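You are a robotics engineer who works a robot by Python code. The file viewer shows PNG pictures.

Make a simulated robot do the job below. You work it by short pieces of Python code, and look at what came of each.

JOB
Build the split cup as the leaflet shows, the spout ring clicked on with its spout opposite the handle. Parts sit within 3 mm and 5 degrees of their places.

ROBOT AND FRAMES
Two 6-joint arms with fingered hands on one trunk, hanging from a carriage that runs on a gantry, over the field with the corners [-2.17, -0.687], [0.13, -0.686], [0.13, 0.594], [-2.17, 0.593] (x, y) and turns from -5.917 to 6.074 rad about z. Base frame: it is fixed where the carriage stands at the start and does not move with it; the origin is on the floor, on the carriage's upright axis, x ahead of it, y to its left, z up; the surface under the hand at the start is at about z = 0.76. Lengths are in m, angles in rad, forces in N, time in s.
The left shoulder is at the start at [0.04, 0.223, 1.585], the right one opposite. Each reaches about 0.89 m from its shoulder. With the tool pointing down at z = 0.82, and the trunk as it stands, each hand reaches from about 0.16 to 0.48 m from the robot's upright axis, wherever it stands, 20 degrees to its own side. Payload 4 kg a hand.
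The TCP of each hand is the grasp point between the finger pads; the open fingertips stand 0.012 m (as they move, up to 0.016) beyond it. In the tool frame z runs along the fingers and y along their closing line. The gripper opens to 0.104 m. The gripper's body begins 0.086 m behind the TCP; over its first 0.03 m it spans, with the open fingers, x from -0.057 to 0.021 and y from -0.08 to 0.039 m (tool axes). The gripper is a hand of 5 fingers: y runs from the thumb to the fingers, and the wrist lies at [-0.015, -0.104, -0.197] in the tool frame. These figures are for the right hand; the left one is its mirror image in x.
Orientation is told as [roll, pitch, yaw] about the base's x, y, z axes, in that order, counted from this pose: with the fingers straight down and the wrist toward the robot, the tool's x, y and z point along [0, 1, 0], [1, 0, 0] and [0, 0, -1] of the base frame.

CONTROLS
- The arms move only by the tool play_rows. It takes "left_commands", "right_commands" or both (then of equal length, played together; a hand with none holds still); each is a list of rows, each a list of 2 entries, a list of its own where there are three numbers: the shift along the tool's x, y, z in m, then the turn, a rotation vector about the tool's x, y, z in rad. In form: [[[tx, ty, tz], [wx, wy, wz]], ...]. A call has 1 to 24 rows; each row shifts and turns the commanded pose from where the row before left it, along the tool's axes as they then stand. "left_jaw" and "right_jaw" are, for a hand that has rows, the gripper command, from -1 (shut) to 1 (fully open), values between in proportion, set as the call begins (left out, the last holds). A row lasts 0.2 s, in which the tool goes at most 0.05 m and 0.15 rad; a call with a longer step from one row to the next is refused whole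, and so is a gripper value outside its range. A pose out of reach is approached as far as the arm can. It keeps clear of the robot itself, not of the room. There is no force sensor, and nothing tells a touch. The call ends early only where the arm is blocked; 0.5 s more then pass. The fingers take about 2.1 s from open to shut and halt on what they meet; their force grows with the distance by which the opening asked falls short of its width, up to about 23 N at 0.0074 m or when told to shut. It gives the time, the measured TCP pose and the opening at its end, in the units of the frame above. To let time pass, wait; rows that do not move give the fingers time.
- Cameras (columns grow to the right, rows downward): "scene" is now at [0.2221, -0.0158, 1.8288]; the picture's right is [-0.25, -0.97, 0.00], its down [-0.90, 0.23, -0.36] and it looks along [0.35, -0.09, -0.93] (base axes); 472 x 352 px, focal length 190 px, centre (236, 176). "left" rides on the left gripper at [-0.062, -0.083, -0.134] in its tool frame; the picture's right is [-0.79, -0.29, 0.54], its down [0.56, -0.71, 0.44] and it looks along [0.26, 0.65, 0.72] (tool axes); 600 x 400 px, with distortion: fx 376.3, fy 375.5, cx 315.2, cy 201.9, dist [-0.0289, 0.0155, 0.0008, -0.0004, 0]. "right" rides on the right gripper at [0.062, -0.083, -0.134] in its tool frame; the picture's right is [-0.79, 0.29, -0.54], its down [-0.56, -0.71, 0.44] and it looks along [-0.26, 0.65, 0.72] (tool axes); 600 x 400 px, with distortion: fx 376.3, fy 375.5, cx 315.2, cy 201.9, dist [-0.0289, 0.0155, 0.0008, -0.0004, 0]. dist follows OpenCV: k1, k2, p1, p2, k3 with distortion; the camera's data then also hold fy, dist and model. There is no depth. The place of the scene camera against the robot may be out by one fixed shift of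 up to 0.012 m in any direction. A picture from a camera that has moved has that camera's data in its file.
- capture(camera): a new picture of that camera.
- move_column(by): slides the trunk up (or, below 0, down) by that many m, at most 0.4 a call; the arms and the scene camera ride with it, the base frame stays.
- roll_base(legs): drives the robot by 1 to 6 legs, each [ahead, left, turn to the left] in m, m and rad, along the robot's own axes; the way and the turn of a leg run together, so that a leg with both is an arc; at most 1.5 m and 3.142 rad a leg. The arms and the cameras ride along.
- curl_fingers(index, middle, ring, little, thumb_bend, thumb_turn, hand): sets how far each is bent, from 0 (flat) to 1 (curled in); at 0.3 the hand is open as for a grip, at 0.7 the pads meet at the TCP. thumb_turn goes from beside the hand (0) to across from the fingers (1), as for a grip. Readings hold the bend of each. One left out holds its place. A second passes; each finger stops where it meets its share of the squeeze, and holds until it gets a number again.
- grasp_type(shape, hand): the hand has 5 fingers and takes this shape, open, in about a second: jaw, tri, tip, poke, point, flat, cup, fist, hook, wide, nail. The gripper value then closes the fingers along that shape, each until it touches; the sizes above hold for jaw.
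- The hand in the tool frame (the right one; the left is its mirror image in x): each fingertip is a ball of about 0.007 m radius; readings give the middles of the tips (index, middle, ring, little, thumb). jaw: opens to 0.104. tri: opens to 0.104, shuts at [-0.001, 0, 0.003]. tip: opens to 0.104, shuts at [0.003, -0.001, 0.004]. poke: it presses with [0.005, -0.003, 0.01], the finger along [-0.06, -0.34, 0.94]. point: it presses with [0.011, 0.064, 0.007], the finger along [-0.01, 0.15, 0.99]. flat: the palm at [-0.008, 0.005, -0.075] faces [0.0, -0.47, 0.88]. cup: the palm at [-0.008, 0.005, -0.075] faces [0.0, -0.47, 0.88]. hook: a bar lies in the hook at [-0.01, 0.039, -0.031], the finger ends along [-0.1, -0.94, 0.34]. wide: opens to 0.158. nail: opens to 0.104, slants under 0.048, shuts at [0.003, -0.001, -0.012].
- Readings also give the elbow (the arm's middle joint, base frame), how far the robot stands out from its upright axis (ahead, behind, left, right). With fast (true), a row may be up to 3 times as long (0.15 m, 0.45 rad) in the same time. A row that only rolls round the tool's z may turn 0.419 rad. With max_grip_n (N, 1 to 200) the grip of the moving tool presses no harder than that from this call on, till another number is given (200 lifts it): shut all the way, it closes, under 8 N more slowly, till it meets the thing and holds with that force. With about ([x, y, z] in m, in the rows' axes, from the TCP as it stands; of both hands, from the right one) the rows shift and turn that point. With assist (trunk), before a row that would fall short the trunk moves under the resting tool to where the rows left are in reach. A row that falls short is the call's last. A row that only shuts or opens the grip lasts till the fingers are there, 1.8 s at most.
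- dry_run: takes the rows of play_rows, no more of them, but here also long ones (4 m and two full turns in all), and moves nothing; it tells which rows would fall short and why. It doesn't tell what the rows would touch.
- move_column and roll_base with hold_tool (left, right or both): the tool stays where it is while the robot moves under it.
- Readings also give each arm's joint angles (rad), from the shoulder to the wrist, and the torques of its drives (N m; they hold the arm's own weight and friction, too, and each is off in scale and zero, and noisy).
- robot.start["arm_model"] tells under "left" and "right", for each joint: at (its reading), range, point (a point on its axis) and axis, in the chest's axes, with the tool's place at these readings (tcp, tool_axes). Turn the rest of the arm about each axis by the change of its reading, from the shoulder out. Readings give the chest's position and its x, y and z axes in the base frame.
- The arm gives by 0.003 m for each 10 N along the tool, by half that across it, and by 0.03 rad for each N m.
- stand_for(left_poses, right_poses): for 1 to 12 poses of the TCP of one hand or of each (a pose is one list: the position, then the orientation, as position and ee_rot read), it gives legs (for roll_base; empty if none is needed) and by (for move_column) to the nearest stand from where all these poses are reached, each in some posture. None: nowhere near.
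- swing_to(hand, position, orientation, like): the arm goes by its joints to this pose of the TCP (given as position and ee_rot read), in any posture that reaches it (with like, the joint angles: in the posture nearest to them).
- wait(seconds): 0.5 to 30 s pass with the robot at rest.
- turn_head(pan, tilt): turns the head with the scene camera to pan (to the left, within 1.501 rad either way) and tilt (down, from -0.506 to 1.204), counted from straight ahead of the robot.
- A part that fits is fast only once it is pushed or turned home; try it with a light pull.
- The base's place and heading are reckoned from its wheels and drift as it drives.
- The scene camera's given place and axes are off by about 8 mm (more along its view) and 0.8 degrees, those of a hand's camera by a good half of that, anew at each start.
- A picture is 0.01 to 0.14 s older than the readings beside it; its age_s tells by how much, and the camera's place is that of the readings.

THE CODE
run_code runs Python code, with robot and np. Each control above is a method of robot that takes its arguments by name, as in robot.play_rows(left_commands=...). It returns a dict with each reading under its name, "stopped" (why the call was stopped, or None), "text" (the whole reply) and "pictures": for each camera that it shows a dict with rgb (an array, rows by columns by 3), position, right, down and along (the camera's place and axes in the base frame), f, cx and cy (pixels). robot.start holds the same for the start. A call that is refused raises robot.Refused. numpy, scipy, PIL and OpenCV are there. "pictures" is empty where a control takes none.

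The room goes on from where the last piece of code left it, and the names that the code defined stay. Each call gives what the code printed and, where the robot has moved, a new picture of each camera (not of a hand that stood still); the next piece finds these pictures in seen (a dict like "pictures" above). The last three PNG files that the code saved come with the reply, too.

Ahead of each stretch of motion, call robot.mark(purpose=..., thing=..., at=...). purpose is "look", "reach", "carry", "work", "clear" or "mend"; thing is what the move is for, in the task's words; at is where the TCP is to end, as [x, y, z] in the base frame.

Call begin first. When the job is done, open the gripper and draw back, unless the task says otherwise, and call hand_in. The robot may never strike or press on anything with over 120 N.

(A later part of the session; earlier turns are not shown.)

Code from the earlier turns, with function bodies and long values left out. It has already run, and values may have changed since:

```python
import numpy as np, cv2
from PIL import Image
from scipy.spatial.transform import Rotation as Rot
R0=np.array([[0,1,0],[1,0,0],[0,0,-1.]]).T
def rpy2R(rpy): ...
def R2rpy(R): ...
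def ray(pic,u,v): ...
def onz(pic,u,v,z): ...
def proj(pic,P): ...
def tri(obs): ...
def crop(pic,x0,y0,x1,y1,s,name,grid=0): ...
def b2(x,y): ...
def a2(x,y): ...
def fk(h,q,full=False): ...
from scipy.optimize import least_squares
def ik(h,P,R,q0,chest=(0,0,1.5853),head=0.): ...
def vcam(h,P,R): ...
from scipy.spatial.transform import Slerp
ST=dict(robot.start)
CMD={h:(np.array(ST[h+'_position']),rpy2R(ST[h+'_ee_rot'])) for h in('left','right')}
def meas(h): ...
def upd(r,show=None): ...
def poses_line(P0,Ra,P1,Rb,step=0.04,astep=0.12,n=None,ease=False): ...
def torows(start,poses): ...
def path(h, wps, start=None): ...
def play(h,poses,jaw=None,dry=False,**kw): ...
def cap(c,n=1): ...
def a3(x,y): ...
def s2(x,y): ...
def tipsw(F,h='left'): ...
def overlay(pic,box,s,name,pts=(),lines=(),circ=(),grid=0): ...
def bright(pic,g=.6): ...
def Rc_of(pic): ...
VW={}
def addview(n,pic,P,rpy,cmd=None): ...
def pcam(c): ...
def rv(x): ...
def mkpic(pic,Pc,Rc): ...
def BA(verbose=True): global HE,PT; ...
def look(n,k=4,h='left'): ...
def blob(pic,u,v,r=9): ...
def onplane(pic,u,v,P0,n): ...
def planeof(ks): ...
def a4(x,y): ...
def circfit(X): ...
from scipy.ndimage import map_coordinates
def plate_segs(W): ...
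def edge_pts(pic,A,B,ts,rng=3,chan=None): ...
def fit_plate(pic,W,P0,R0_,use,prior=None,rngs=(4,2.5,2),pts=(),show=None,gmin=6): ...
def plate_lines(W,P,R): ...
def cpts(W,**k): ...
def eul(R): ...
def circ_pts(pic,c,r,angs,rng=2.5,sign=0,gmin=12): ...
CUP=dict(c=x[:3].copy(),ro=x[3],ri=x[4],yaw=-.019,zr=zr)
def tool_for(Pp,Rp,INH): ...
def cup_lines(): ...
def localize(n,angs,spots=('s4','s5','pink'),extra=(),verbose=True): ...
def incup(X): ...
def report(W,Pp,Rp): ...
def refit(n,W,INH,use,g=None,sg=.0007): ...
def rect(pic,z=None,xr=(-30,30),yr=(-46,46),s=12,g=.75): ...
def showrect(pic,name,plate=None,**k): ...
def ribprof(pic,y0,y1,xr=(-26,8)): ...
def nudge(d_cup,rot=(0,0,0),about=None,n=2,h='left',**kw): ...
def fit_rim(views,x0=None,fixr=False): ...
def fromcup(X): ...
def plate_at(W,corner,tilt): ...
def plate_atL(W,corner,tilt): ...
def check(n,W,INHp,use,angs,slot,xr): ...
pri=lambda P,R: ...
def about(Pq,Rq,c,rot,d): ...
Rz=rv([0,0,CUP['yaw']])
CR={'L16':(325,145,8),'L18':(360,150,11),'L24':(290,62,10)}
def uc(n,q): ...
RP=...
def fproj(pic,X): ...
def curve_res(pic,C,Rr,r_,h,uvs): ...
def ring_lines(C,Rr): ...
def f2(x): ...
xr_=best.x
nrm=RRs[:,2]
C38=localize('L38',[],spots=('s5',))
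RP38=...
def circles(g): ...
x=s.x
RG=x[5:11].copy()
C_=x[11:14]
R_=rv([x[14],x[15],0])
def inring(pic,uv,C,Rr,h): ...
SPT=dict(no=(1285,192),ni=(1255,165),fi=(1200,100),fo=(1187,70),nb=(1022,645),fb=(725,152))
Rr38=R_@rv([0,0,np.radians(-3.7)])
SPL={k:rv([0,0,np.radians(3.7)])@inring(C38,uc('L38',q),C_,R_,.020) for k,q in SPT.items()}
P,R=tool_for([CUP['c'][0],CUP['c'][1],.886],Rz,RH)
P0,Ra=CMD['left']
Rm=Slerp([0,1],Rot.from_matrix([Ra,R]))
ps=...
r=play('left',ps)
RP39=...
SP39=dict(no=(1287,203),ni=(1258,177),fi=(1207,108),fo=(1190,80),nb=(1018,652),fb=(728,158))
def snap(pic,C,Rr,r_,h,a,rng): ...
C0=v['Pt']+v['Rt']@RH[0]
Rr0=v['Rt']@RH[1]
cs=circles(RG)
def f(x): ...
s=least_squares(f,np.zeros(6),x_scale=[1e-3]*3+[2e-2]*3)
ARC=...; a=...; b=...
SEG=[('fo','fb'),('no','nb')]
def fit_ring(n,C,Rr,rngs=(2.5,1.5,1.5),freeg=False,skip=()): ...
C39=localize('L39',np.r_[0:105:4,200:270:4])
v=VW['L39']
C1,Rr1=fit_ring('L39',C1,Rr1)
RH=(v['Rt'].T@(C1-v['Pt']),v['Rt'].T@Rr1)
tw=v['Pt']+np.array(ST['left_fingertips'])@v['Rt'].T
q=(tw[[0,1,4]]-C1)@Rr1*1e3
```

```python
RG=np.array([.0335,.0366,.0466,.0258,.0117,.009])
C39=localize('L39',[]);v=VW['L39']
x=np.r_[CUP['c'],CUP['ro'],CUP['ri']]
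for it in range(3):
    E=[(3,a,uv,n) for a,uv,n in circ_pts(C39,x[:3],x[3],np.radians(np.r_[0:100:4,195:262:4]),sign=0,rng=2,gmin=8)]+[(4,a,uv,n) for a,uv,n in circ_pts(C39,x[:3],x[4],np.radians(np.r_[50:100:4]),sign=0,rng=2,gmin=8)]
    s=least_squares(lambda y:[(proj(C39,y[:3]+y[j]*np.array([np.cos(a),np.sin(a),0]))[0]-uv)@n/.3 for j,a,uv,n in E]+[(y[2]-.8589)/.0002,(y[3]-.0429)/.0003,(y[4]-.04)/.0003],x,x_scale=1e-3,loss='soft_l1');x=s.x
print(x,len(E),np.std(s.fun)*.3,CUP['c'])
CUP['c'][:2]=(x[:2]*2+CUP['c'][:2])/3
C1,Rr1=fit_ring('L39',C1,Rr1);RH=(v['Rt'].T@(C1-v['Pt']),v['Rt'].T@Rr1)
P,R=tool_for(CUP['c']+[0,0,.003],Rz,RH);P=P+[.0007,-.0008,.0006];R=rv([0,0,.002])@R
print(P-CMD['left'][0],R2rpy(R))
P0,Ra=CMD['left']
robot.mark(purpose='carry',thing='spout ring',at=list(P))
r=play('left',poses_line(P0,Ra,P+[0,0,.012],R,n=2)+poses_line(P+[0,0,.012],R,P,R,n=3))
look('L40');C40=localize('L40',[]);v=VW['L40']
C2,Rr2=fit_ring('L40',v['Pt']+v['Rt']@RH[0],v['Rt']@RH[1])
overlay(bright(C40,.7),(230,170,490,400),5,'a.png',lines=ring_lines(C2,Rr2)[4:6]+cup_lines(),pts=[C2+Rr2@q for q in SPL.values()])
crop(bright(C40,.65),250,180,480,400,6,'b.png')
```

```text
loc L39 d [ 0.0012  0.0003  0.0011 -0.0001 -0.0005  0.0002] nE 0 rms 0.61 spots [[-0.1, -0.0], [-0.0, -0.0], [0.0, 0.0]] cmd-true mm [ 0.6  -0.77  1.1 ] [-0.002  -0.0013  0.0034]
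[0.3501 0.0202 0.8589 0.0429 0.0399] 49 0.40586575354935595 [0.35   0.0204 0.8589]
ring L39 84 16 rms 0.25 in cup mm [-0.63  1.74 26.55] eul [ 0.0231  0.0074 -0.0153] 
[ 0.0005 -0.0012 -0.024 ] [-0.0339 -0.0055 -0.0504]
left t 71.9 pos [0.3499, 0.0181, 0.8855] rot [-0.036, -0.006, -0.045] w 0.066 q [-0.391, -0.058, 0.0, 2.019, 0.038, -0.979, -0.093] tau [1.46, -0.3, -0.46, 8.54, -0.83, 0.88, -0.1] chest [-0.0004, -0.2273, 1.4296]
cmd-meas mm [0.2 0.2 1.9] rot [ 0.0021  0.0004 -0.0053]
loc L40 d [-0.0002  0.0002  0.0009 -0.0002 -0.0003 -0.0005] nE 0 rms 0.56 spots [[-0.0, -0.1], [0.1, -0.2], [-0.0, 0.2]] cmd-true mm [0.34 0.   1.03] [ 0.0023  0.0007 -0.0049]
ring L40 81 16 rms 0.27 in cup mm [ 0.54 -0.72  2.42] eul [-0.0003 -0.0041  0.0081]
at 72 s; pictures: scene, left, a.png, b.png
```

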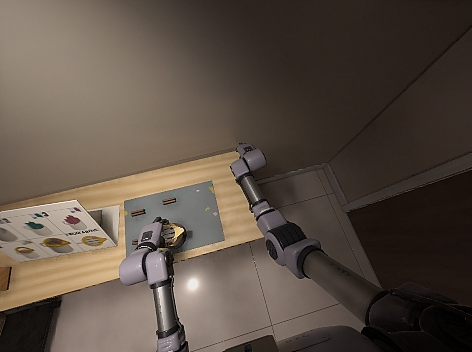

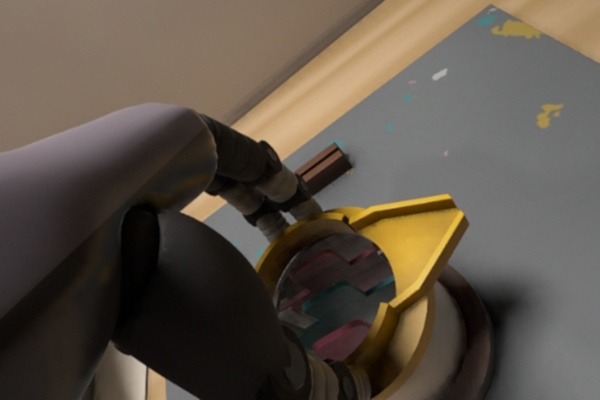

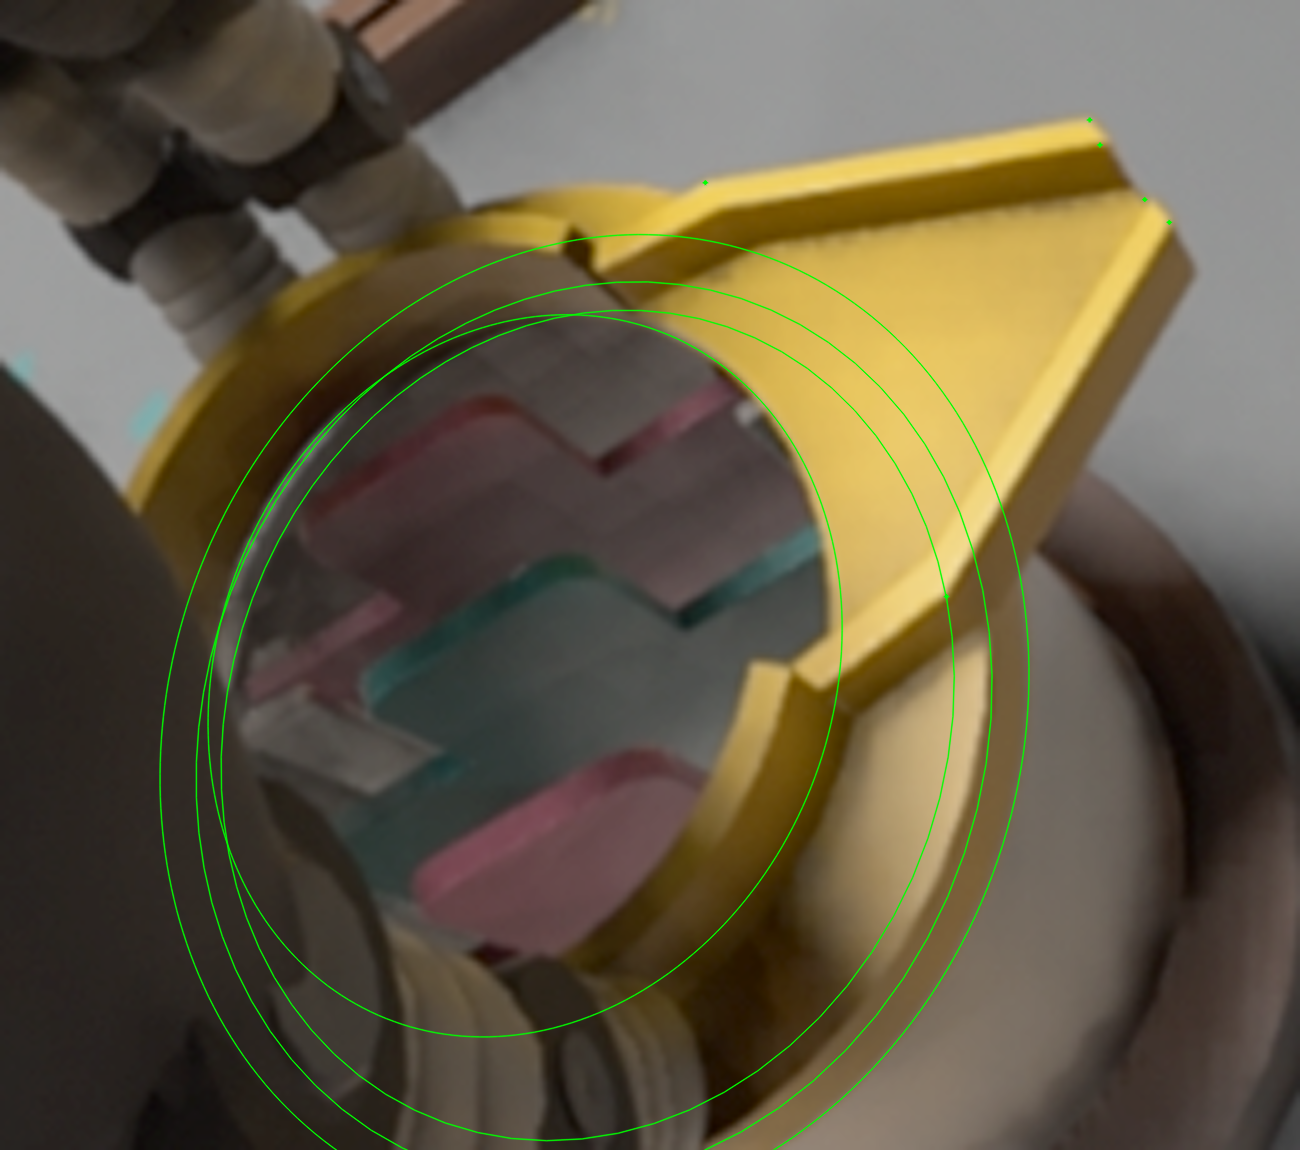

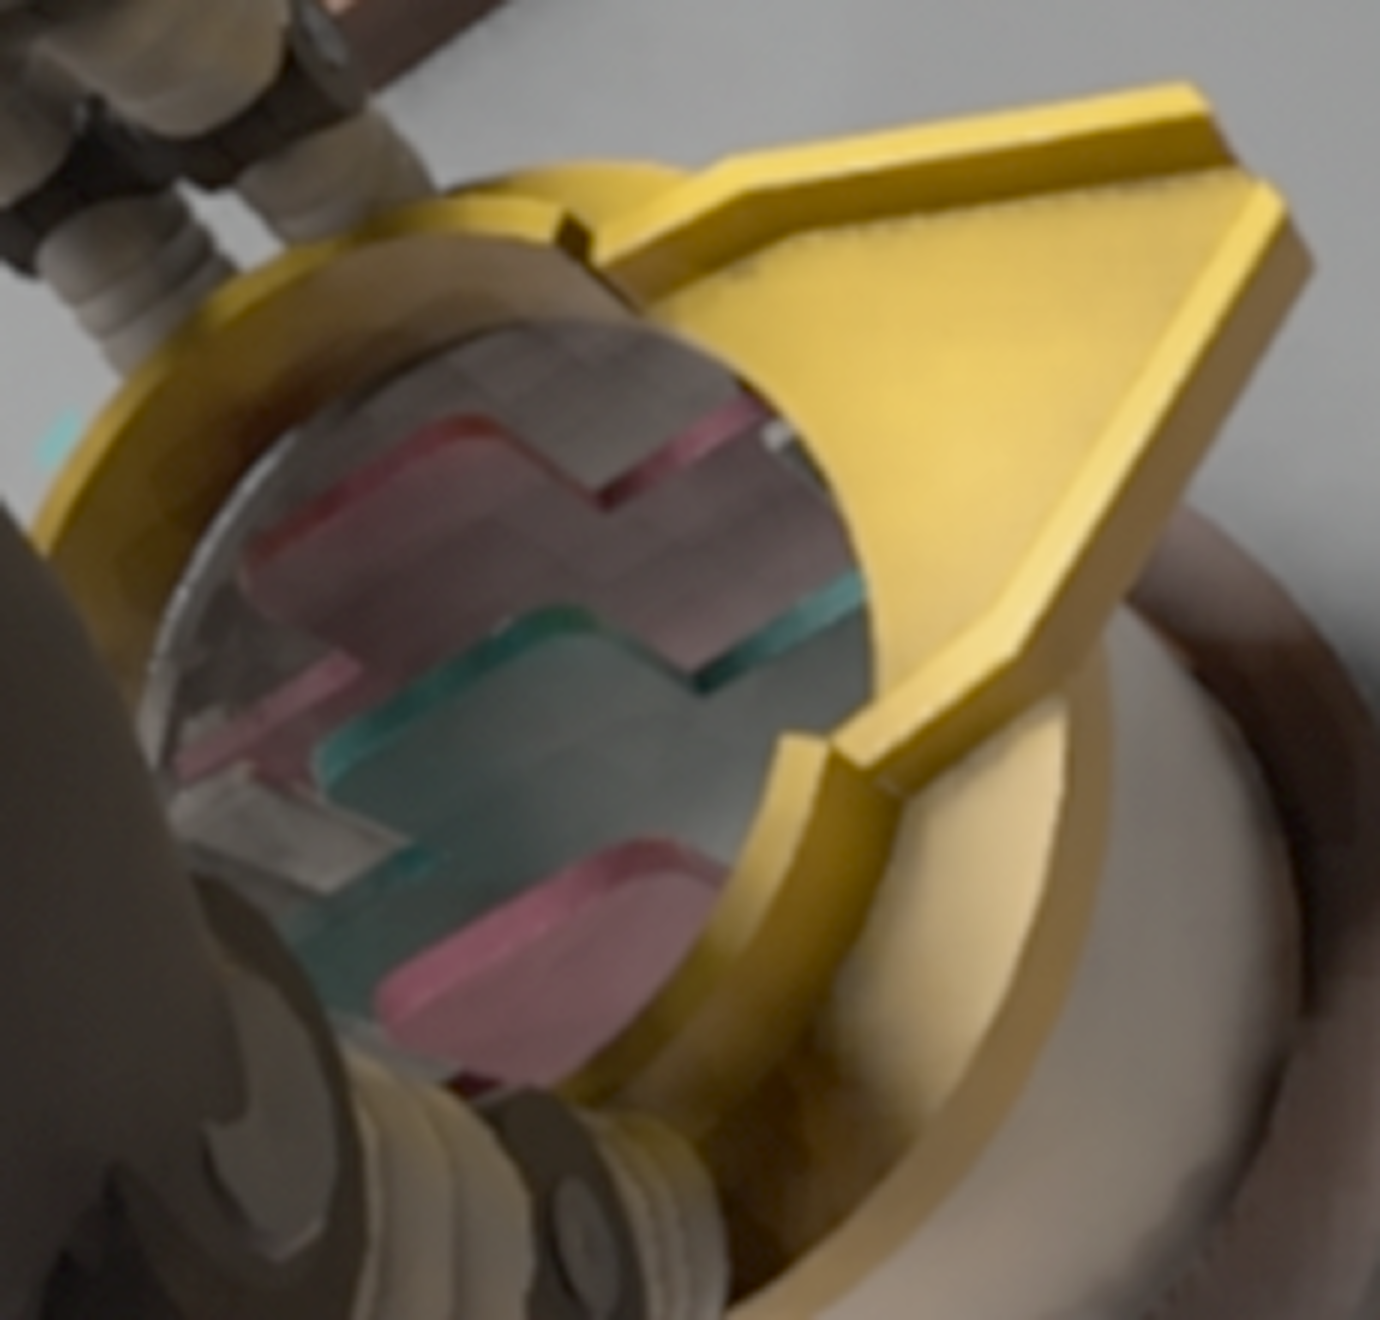

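```python
P0,Ra=CMD['left'];R1=rv([0,0,-.004])@Ra
ps=[(P0+Rz@np.array(d)/1e3,R1) for d in([-.5,.6,-.8],[-.5,.7,-2.5],[-.5,.7,-5],[-.5,.7,-7.5])]
robot.mark(purpose='carry',thing='spout ring',at=list(ps[-1][0]))
r=play('left',ps)
def rcheck(n,RHp):
    look(n);c=localize(n,[]);v=VW[n]
    C,Rr=fit_ring(n,v['Pt']+v['Rt']@RHp[0],v['Rt']@RHp[1],rngs=(3.5,2,1.5))
    H=(v['Rt'].T@(C-v['Pt']),v['Rt'].T@Rr);print('in hand',H[0],eul(R0@H[1]),ST['left_fingertips'],ST['left_bend'])
    overlay(bright(c,.7),(230,170,510,400),5,'a.png',lines=ring_lines(C,Rr)[4:6],pts=[C+Rr@q for q in SPL.values()])
    return C,Rr,H
C3_,Rr3,RH3=rcheck('L41',RH)
```

```text
left t 73.0 pos [0.3498, 0.0204, 0.8803] rot [-0.037, -0.005, -0.056] w 0.0659 q [-0.389, -0.045, 0.0, 1.997, 0.052, -0.96, -0.098] tau [2.04, 0.15, -0.5, 8.77, -0.83, 0.86, -0.07] chest [-0.0005, -0.2273, 1.4296]
cmd-meas mm [-0.2 -1.4 -0.4] rot [ 0.003  -0.0006  0.0017]
loc L41 d [-0.0001  0.      0.0002 -0.     -0.0004  0.    ] nE 0 rms 0.48 spots [[-0.0, -0.0], [0.0, -0.1], [-0.0, 0.1]] cmd-true mm [-0.07 -1.41 -0.54] [ 0.003  -0.0002  0.0016]
ring L41 77 16 rms 0.4 in cup mm [ 0.37  0.7  -3.5 ] eul [-0.0042 -0.0014  0.0129] 
in hand [0.0015 0.0006 0.0251] [0.0331 0.0025 0.043 ] [[-0.0092, 0.0387, 0.005], [0.0101, 0.0407, 0.0034], [0.0272, -0.0044, -0.0647], [0.0426, -0.0072, -0.0701], [-0.0011, -0.0412, 0.0031]] [0.45, 0.45, 1.0, 1.0, 0.45, 0.99]
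at 73 s; pictures: scene, left, a.png
```

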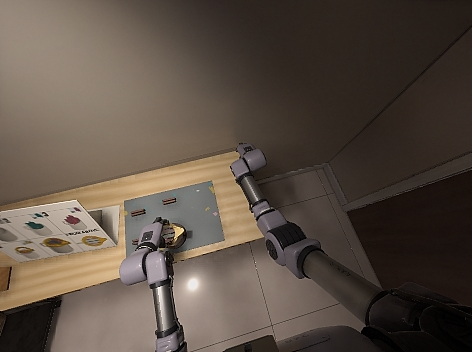

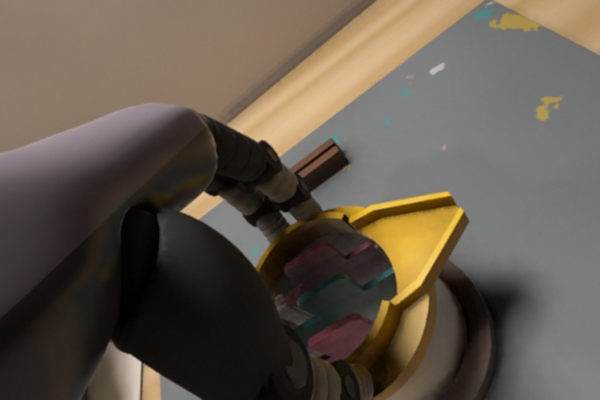

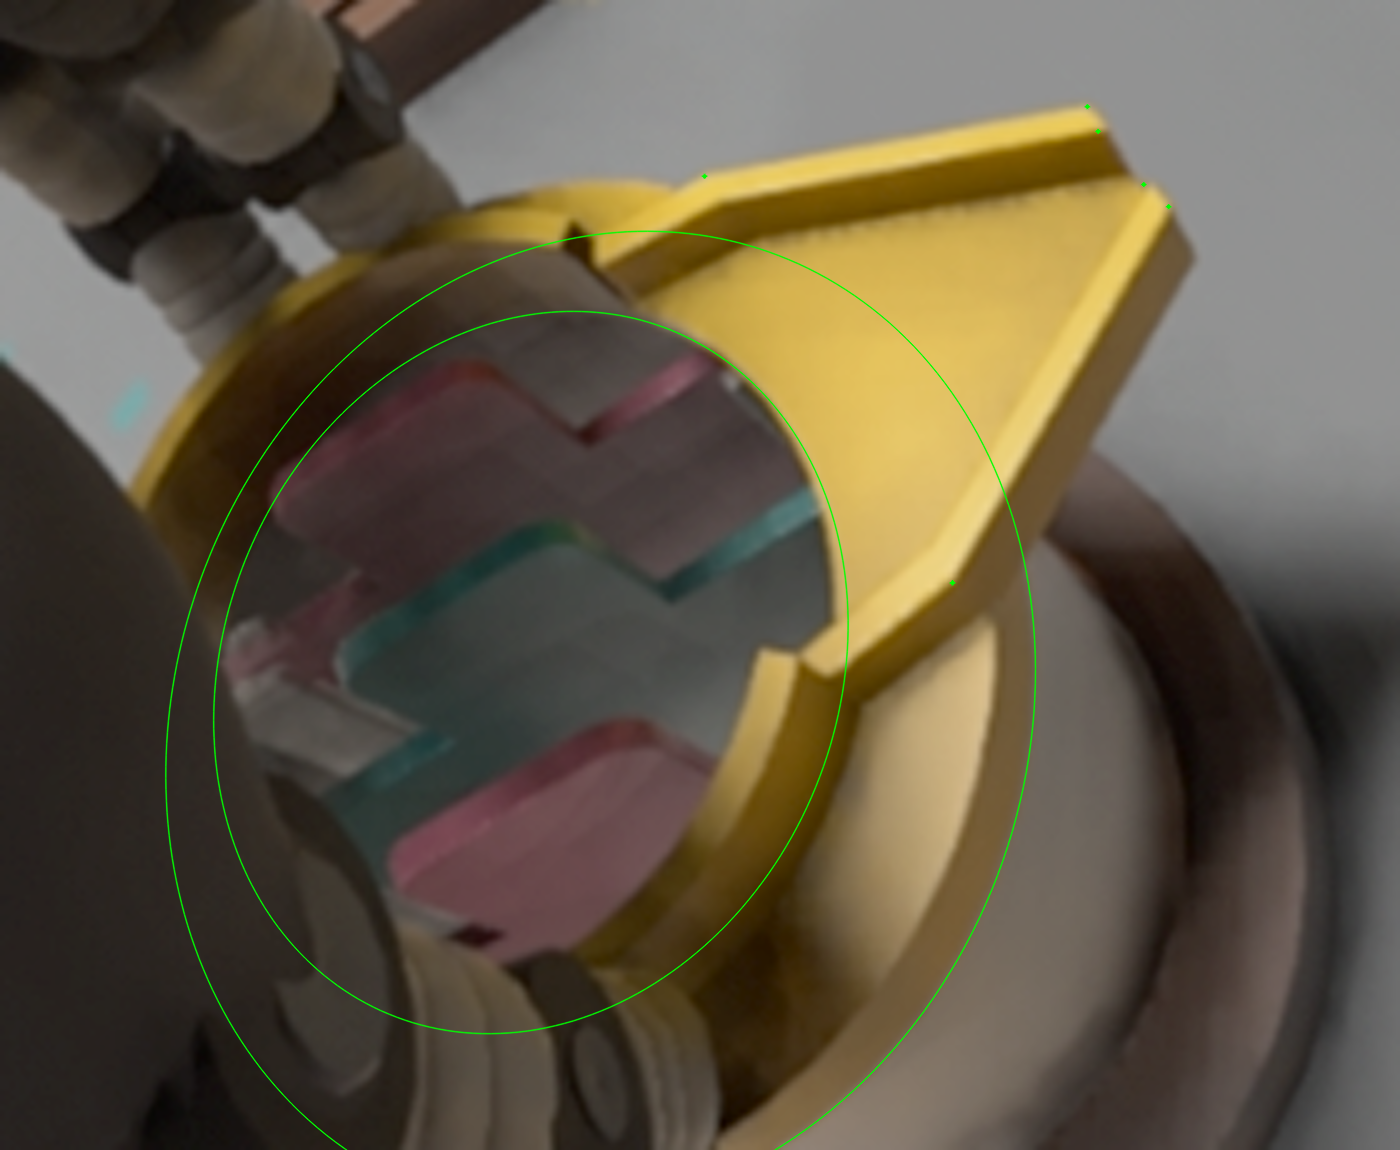

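```python
P0,Ra=CMD['left']
ps=[(P0+Rz@np.array(d)/1e3,Ra) for d in([-.1,-.2,-2],[-.2,-.4,-4],[-.2,-.4,-6],[-.2,-.4,-8.5])]
robot.mark(purpose='work',thing='spout ring',at=list(ps[-1][0]))
r=play('left',ps)
C4_,Rr4,RH4=rcheck('L42',RH3)
```

```text
left t 74.1 pos [0.3486, 0.0184, 0.874] rot [-0.037, -0.01, -0.057] w 0.0656 q [-0.389, -0.049, 0.0, 1.977, 0.051, -0.937, -0.101] tau [0.77, -0.4, -0.58, 6.93, -0.73, 0.45, -0.14] chest [-0.0004, -0.2272, 1.4297]
cmd-meas mm [ 0.8  0.2 -2.6] rot [0.0033 0.0043 0.0027]
loc L42 d [ 0.001   0.0012  0.0004  0.0003 -0.0005  0.0009] nE 0 rms 0.85 spots [[-0.1, -0.1], [-0.0, 0.1], [-0.1, -0.1]] cmd-true mm [-0.18 -0.95 -2.91] [0.003  0.0049 0.0017]
ring L42 71 16 rms 0.24 in cup mm [ 0.45  0.68 -9.58] eul [-0.0013 -0.0101 -0.0083] 
in hand [0.0024 0.0006 0.025 ] [ 0.0357 -0.0003  0.0218] [[-0.0092, 0.0387, 0.005], [0.0101, 0.0407, 0.0034], [0.0272, -0.0044, -0.0647], [0.0426, -0.0072, -0.0701], [0.0008, -0.0417, 0.003]] [0.45, 0.45, 1.0, 1.0, 0.45, 1.0]
at 74 s; pictures: scene, left, a.png
```

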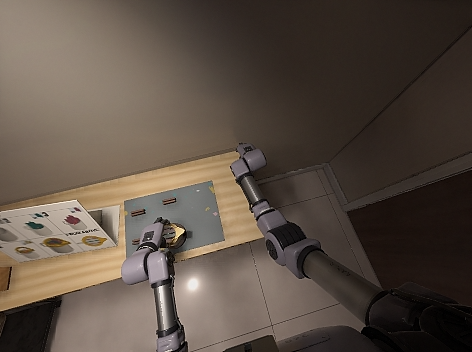

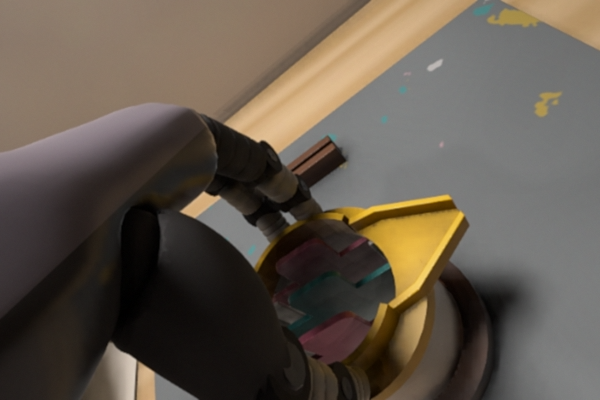

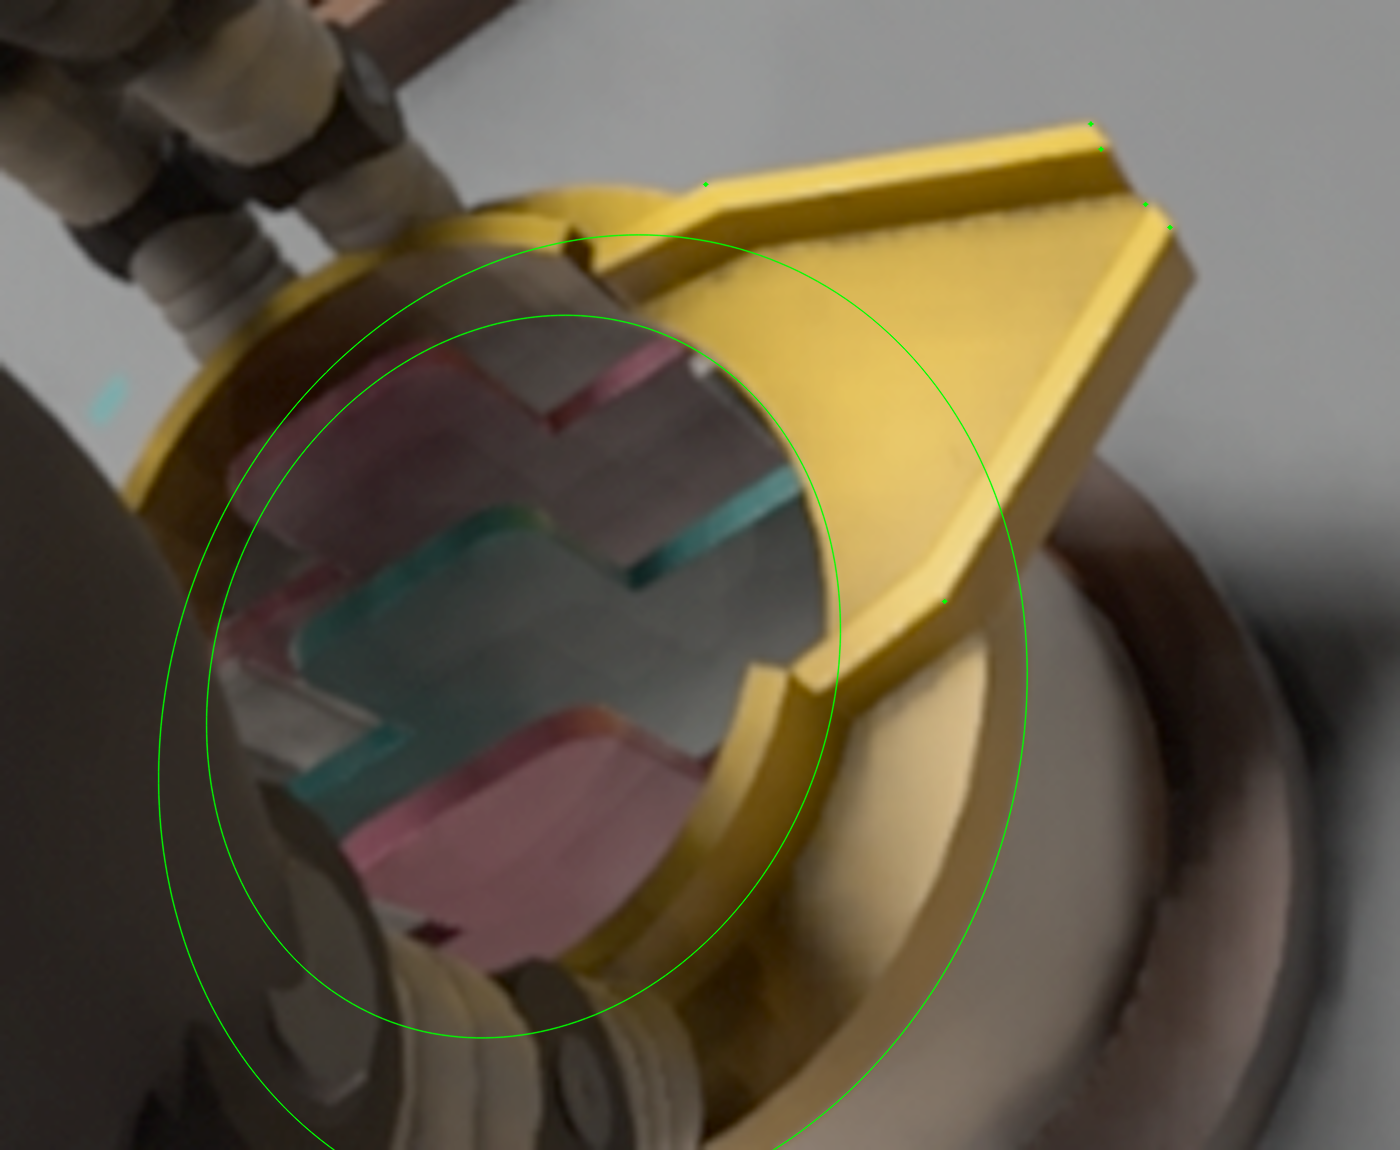

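```python
P0,Ra=CMD['left'];Pseat=VW['L42']['Pt'].copy()
ps=[(P0+np.array(d)/1e3,Ra) for d in([0,0,-2],[0,0,-4],[0,0,-6],[0,0,-6])]
robot.mark(purpose='work',thing='spout ring',at=list(ps[-1][0]))
r=play('left',ps)
C5_,Rr5,RH5=rcheck('L43',RH4)
```

```text
left t 74.9 pos [0.3516, 0.0185, 0.8746] rot [-0.033, -0.009, -0.059] w 0.0647 q [-0.386, -0.049, 0.0, 1.972, 0.052, -0.935, -0.103] tau [-2.44, -1.03, -0.61, 2.38, -0.67, -0.58, -0.24] chest [-0.0001, -0.227, 1.4298]
cmd-meas mm [-2.2  0.1 -9.2] rot [-0.0007  0.0036  0.0046]
loc L43 d [-0.0004  0.001  -0.0003  0.     -0.0004  0.0002] nE 0 rms 1.82 spots [[-0.0, -0.0], [-0.0, -0.0], [-0.0, 0.1]] cmd-true mm [-1.81 -0.89 -8.83] [-0.0008  0.0039  0.0044]
ring L43 72 16 rms 0.31 in cup mm [ 0.59  0.55 -9.12] eul [ 0.0058 -0.006  -0.0034] 
in hand [ 0.0021 -0.0008  0.0245] [0.039  0.0024 0.0295] [[-0.0087, 0.0382, 0.0046], [0.0098, 0.0392, 0.0028], [0.0272, -0.0044, -0.0647], [0.0426, -0.0072, -0.0701], [-0.0004, -0.0427, 0.0036]] [0.46, 0.46, 1.0, 1.0, 0.45, 0.99]
at 75 s; pictures: scene, a.png
```

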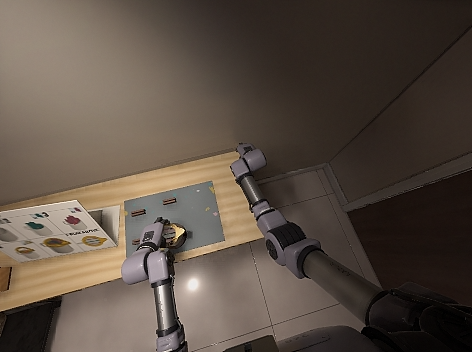

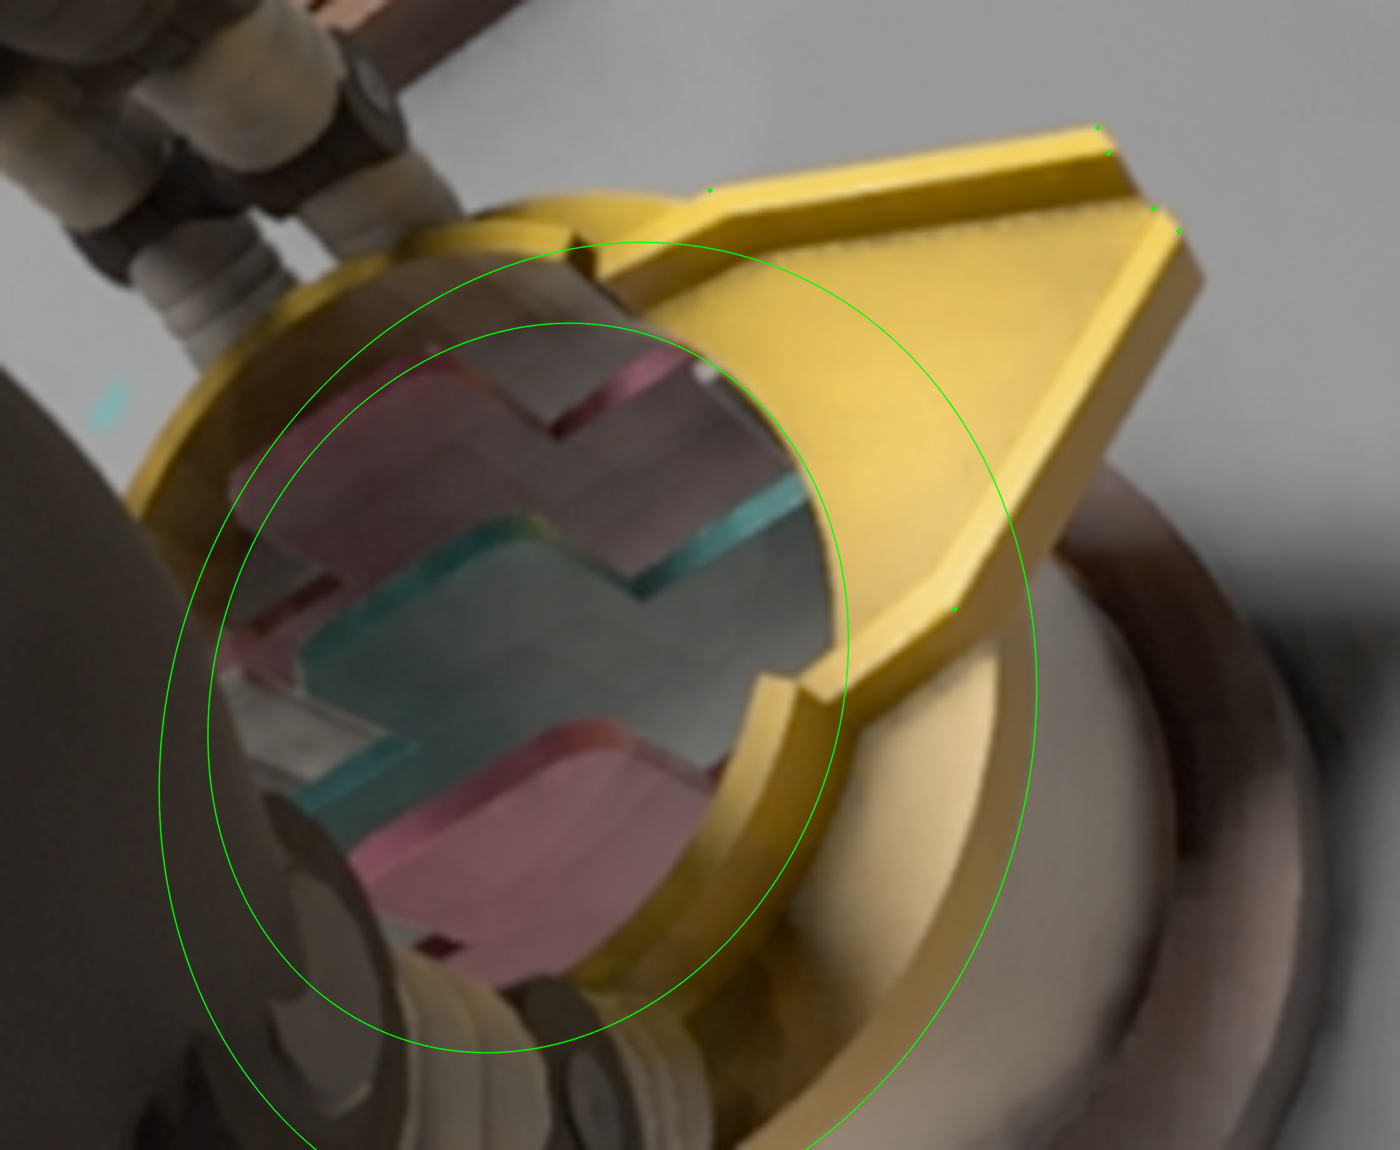

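```python
P0,Ra=CMD['left']
zt=Pseat[2]+.0045
ps=[(np.r_[P0[:2],z],Ra) for z in(P0[2]+.004,Pseat[2]-.001,Pseat[2]+.002,zt)]
robot.mark(purpose='work',thing='spout ring',at=list(ps[-1][0]))
r=play('left',ps)
C6_,Rr6,RH6=rcheck('L44',RH5)
a=np.hstack([bright(VW[n]['pic'],.65)['rgb'][200:400,250:510] for n in('L42','L44')])
Image.fromarray(cv2.resize(a,None,fx=3,fy=3,interpolation=cv2.INTER_CUBIC)).save('b.png')
```

```text
left t 76.0 pos [0.3493, 0.0188, 0.8775] rot [-0.035, -0.012, -0.057] w 0.0643 q [-0.393, -0.047, 0.0, 1.991, 0.052, -0.948, -0.098] tau [1.3, -0.02, -0.52, 9.44, -0.89, 0.71, -0.05] chest [-0.0004, -0.2273, 1.4295]
cmd-meas mm [ 0.1 -0.2  1.4] rot [0.0014 0.0065 0.0027]
loc L44 d [-0.0006  0.0011 -0.0002  0.0005  0.0001  0.0003] nE 0 rms 0.67 spots [[-0.1, 0.1], [-0.0, 0.0], [-0.0, 0.0]] cmd-true mm [ 0.65 -1.31  1.55] [0.0009 0.0063 0.0023]
ring L44 69 16 rms 0.34 in cup mm [-0.51  0.73 -6.78] eul [-0.0094 -0.0139 -0.0049] 
in hand [0.002  0.0005 0.0252] [ 0.0254 -0.0029  0.0257] [[-0.0089, 0.0388, 0.0049], [0.0099, 0.0401, 0.0041], [0.0272, -0.0044, -0.0647], [0.0426, -0.0072, -0.0701], [-0.0003, -0.041, 0.0037]] [0.45, 0.45, 1.0, 1.0, 0.46, 1.0]
at 76 s; pictures: scene, left, a.png, b.png
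```

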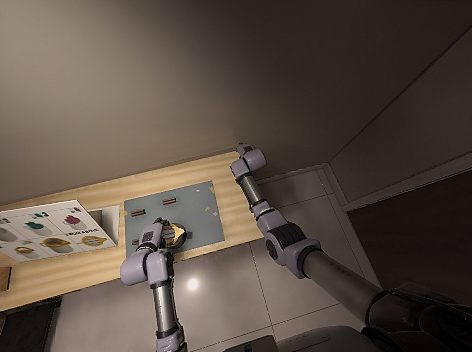

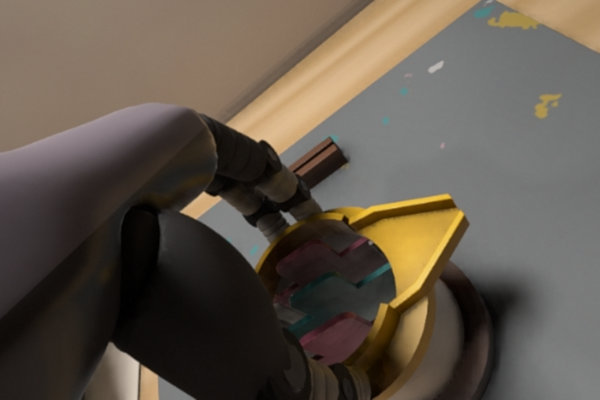

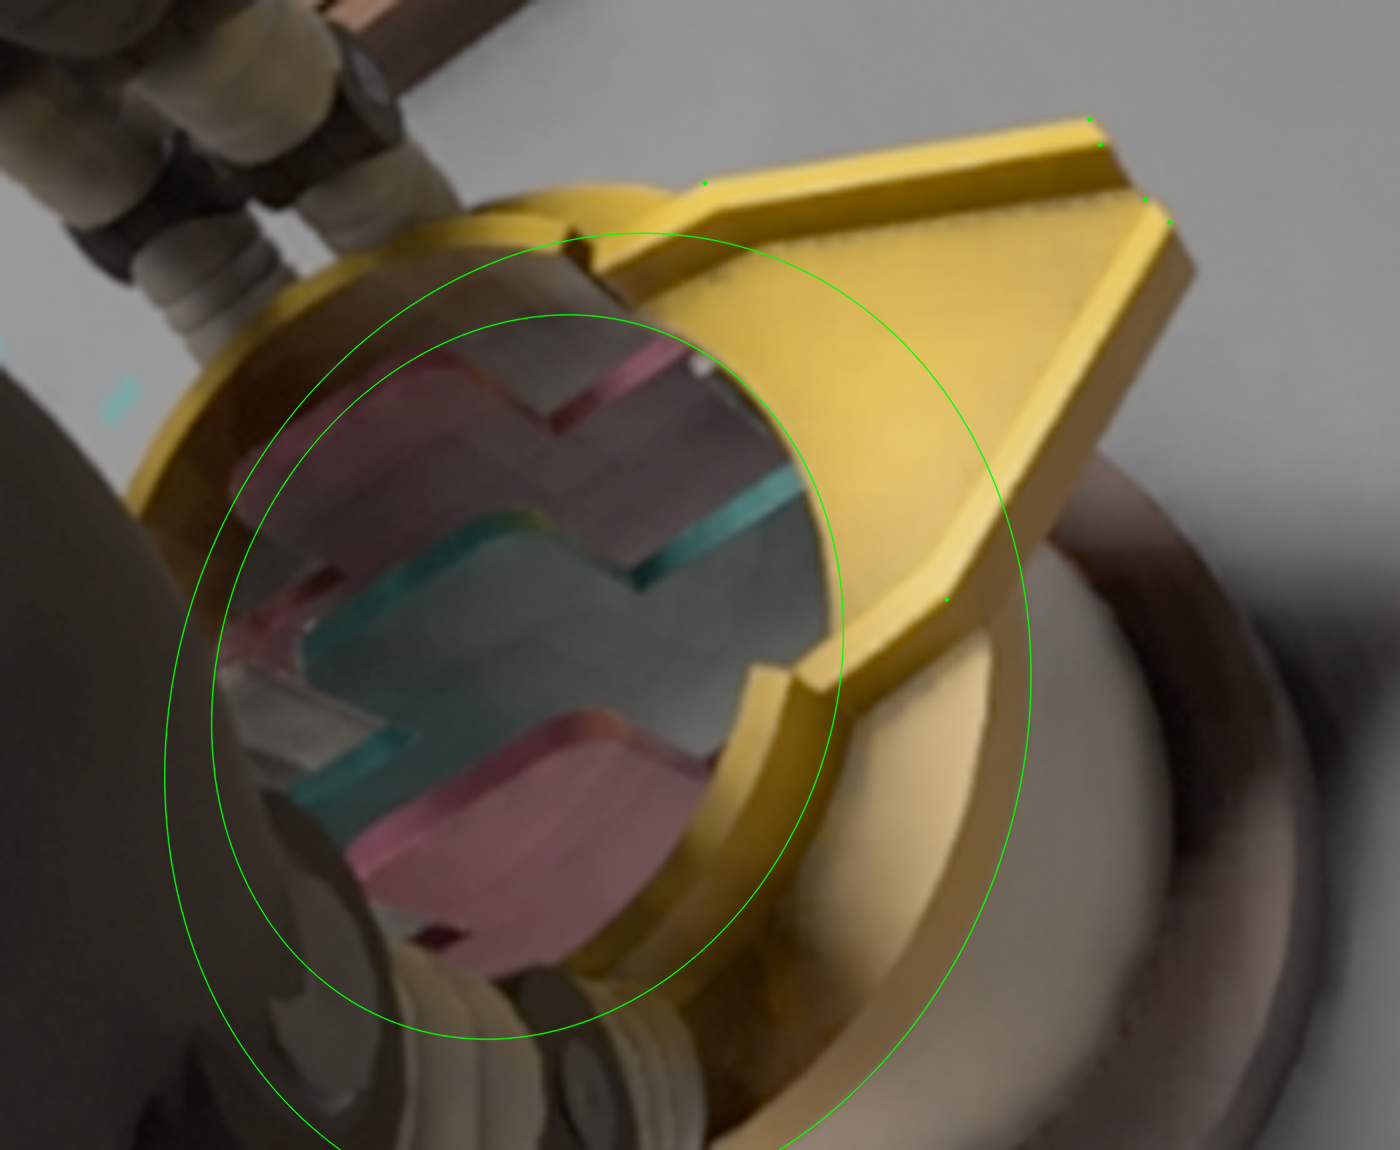

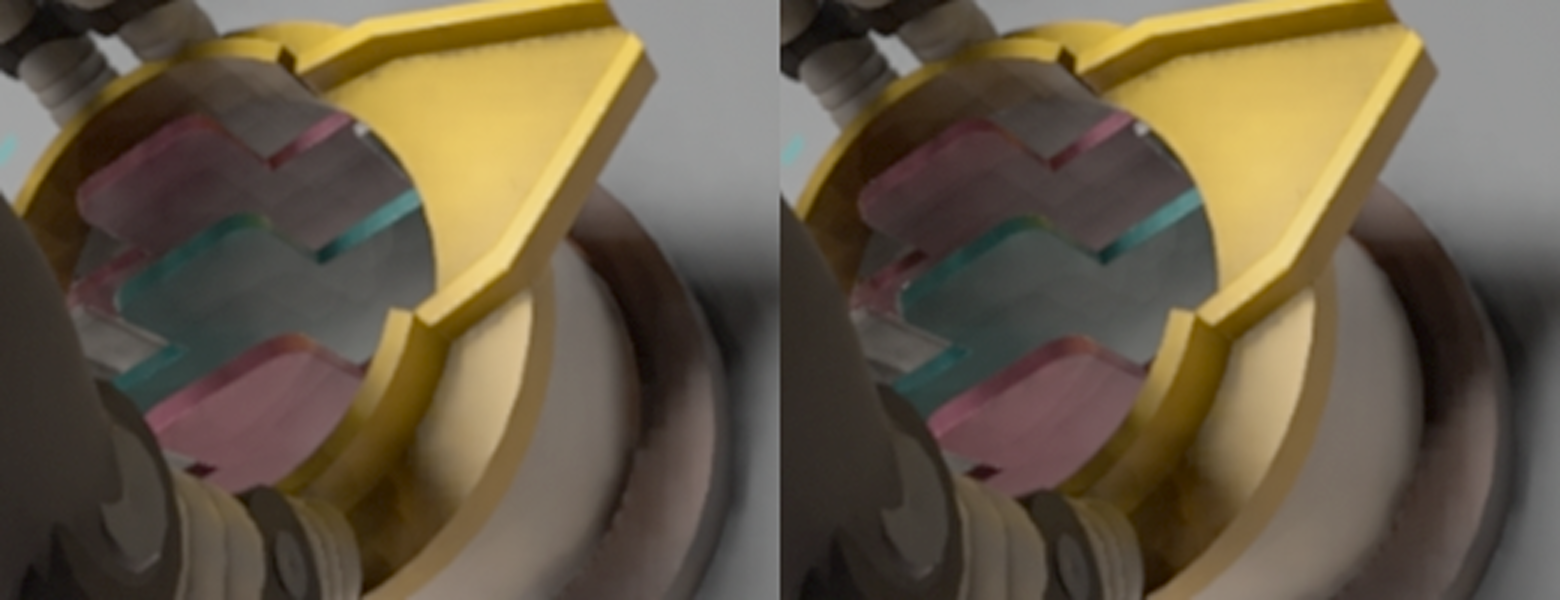

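```python
def shift(a,b,u,v,r=11):
    A=cv2.cvtColor(VW[a]['pic']['rgb'],cv2.COLOR_RGB2LAB).astype(np.float32);B=cv2.cvtColor(VW[b]['pic']['rgb'],cv2.COLOR_RGB2LAB).astype(np.float32)
    up=lambda I,rr:cv2.resize(I[v-rr:v+rr+1,u-rr:u+rr+1],None,fx=8,fy=8,interpolation=cv2.INTER_CUBIC)
    m=cv2.matchTemplate(up(B,r+9),up(A,r),cv2.TM_CCOEFF_NORMED);_,mx,_,l=cv2.minMaxLoc(m);return np.array(l)/8-9,mx
for n,(C,Rr) in dict(L41=(C3_,Rr3),L42=(C4_,Rr4),L43=(C5_,Rr5),L44=(C6_,Rr6)).items():
    out=[]
    for nm,(u,v_),x0 in(('teal',(357,286),0.),('far',(341,254),.0191)):
        d,mx=shift('L42',n,u,v_);X=onplane(VW[n]['cal'],u+d[0],v_+d[1],C+Rr@[x0-.0013,0,0],Rr[:,0]);out.append((nm,d,round(mx,2),(Rr.T@(X-C)*1e3).round(1)))
    d,_=shift('L42',n,388,303)
    print(n,'ring z',round((C[2]-CUP['c'][2])*1e3,1),'ring px',d,out)
```

```text
L41 ring z -3.5 ring px [ 1.875 -3.   ] [('teal', array([7.625, 2.25 ]), 0.94, array([ -1.3, -14.9,   1.2])), ('far', array([6.375, 3.125]), 0.91, array([ 17.8, -14.1,   1.8]))]
L42 ring z -9.6 ring px [0. 0.] [('teal', array([0., 0.]), 1.0, array([ -1.3, -14.6,   7.6])), ('far', array([0., 0.]), 1.0, array([ 17.8, -14. ,   7.8]))]
L43 ring z -9.1 ring px [1.75  1.875] [('teal', array([1.375, 1.875]), 0.95, array([ -1.3, -14.7,   7.4])), ('far', array([1.25, 1.5 ]), 0.87, array([ 17.8, -14.2,   7.6]))]
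L44 ring z -6.8 ring px [ 0.625 -0.125] [('teal', array([0.625, 0.   ]), 0.94, array([ -1.3, -14.6,   7.5])), ('far', array([0.5 , 0.25]), 0.95, array([ 17.8, -13.9,   7.5]))]
at 76 s; pictures: none, as the robot has not moved
```

```python
P0,Ra=CMD['left']
P1=np.r_[P0[:2],Pseat[2]-.0003]
robot.mark(purpose='work',thing='spout ring',at=list(P1))
r=play('left',poses_line(P0,Ra,P1,Ra,n=2))
P2=np.array([.295,.085,.965]);R2=rpy2R([0,0,-.04])
robot.mark(purpose='clear',thing='spout ring',at=list(P2))
r=play('left',[(P1,Ra)],jaw=1)
ps=path('left',[(P1+[0,0,.012],Ra,.012),(P1+[0,0,.04],Ra,.028),(P1+[-.012,.014,.068],R2,.04),(P2,R2,.03)])
rr=play('left',ps,dry=True)
assert 'every row' in rr['text']
r=play('left',ps)
look('L45');C45=localize('L45',[],spots=('s4','s5','s3'))
crop(bright(C45,.85),340,120,580,340,6,'a.png',grid=10)
S9=cap('scene',3);crop(S9,110,165,240,275,9,'b.png')
```

```text
left t 76.8 pos [0.3494, 0.0192, 0.8742] rot [-0.035, -0.012, -0.057] w 0.064 q [-0.391, -0.049, 0.0, 1.977, 0.051, -0.937, -0.101] tau [1.31, 0.07, -0.89, 7.8, -0.93, 0.7, -0.08] chest [-0.0004, -0.2274, 1.4296]
cmd-meas mm [-0.  -0.6 -0.1] rot [0.0014 0.0065 0.0027]
left t 78.6 pos [0.3489, 0.0189, 0.8732] rot [-0.035, -0.008, -0.057] w 0.1038 q [-0.389, -0.049, 0.0, 1.976, 0.051, -0.939, -0.099] tau [1.82, -0.66, -0.65, 8.97, -0.86, 0.82, -0.12] chest [-0.0005, -0.2273, 1.4296]
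cmd-meas mm [ 0.5 -0.3  0.9] rot [0.0012 0.0025 0.0027]
every row is in reach
left fingertips at the last pose, as now bent (base frame): [[0.352, 0.073, 0.961], [0.354, 0.094, 0.96], [0.289, 0.112, 1.019], [0.286, 0.128, 1.026], [0.235, 0.088, 0.962]]
left t 80.3 pos [0.2945, 0.0872, 0.9667] rot [-0.009, 0.001, -0.038] w 0.1038 q [-0.623, 0.339, 0.0, 2.344, 0.148, -1.056, 0.22] tau [-0.77, 3.28, -0.52, 8.33, -1.07, 0.66, -0.15] chest [-0.0004, -0.2274, 1.4296]
cmd-meas mm [ 0.5 -2.2 -1.7] rot [ 0.009  -0.0014 -0.002 ]
loc L45 d [-0.0006  0.0001 -0.0002  0.0005  0.0002  0.0004] nE 0 rms 0.78 spots [[0.0, -0.1], [0.1, 0.0], [-0.2, 0.3]] cmd-true mm [ 1.08 -2.33 -1.48] [ 0.0085 -0.0016 -0.0024]
at 80 s; pictures: scene, left, a.png, b.png
```

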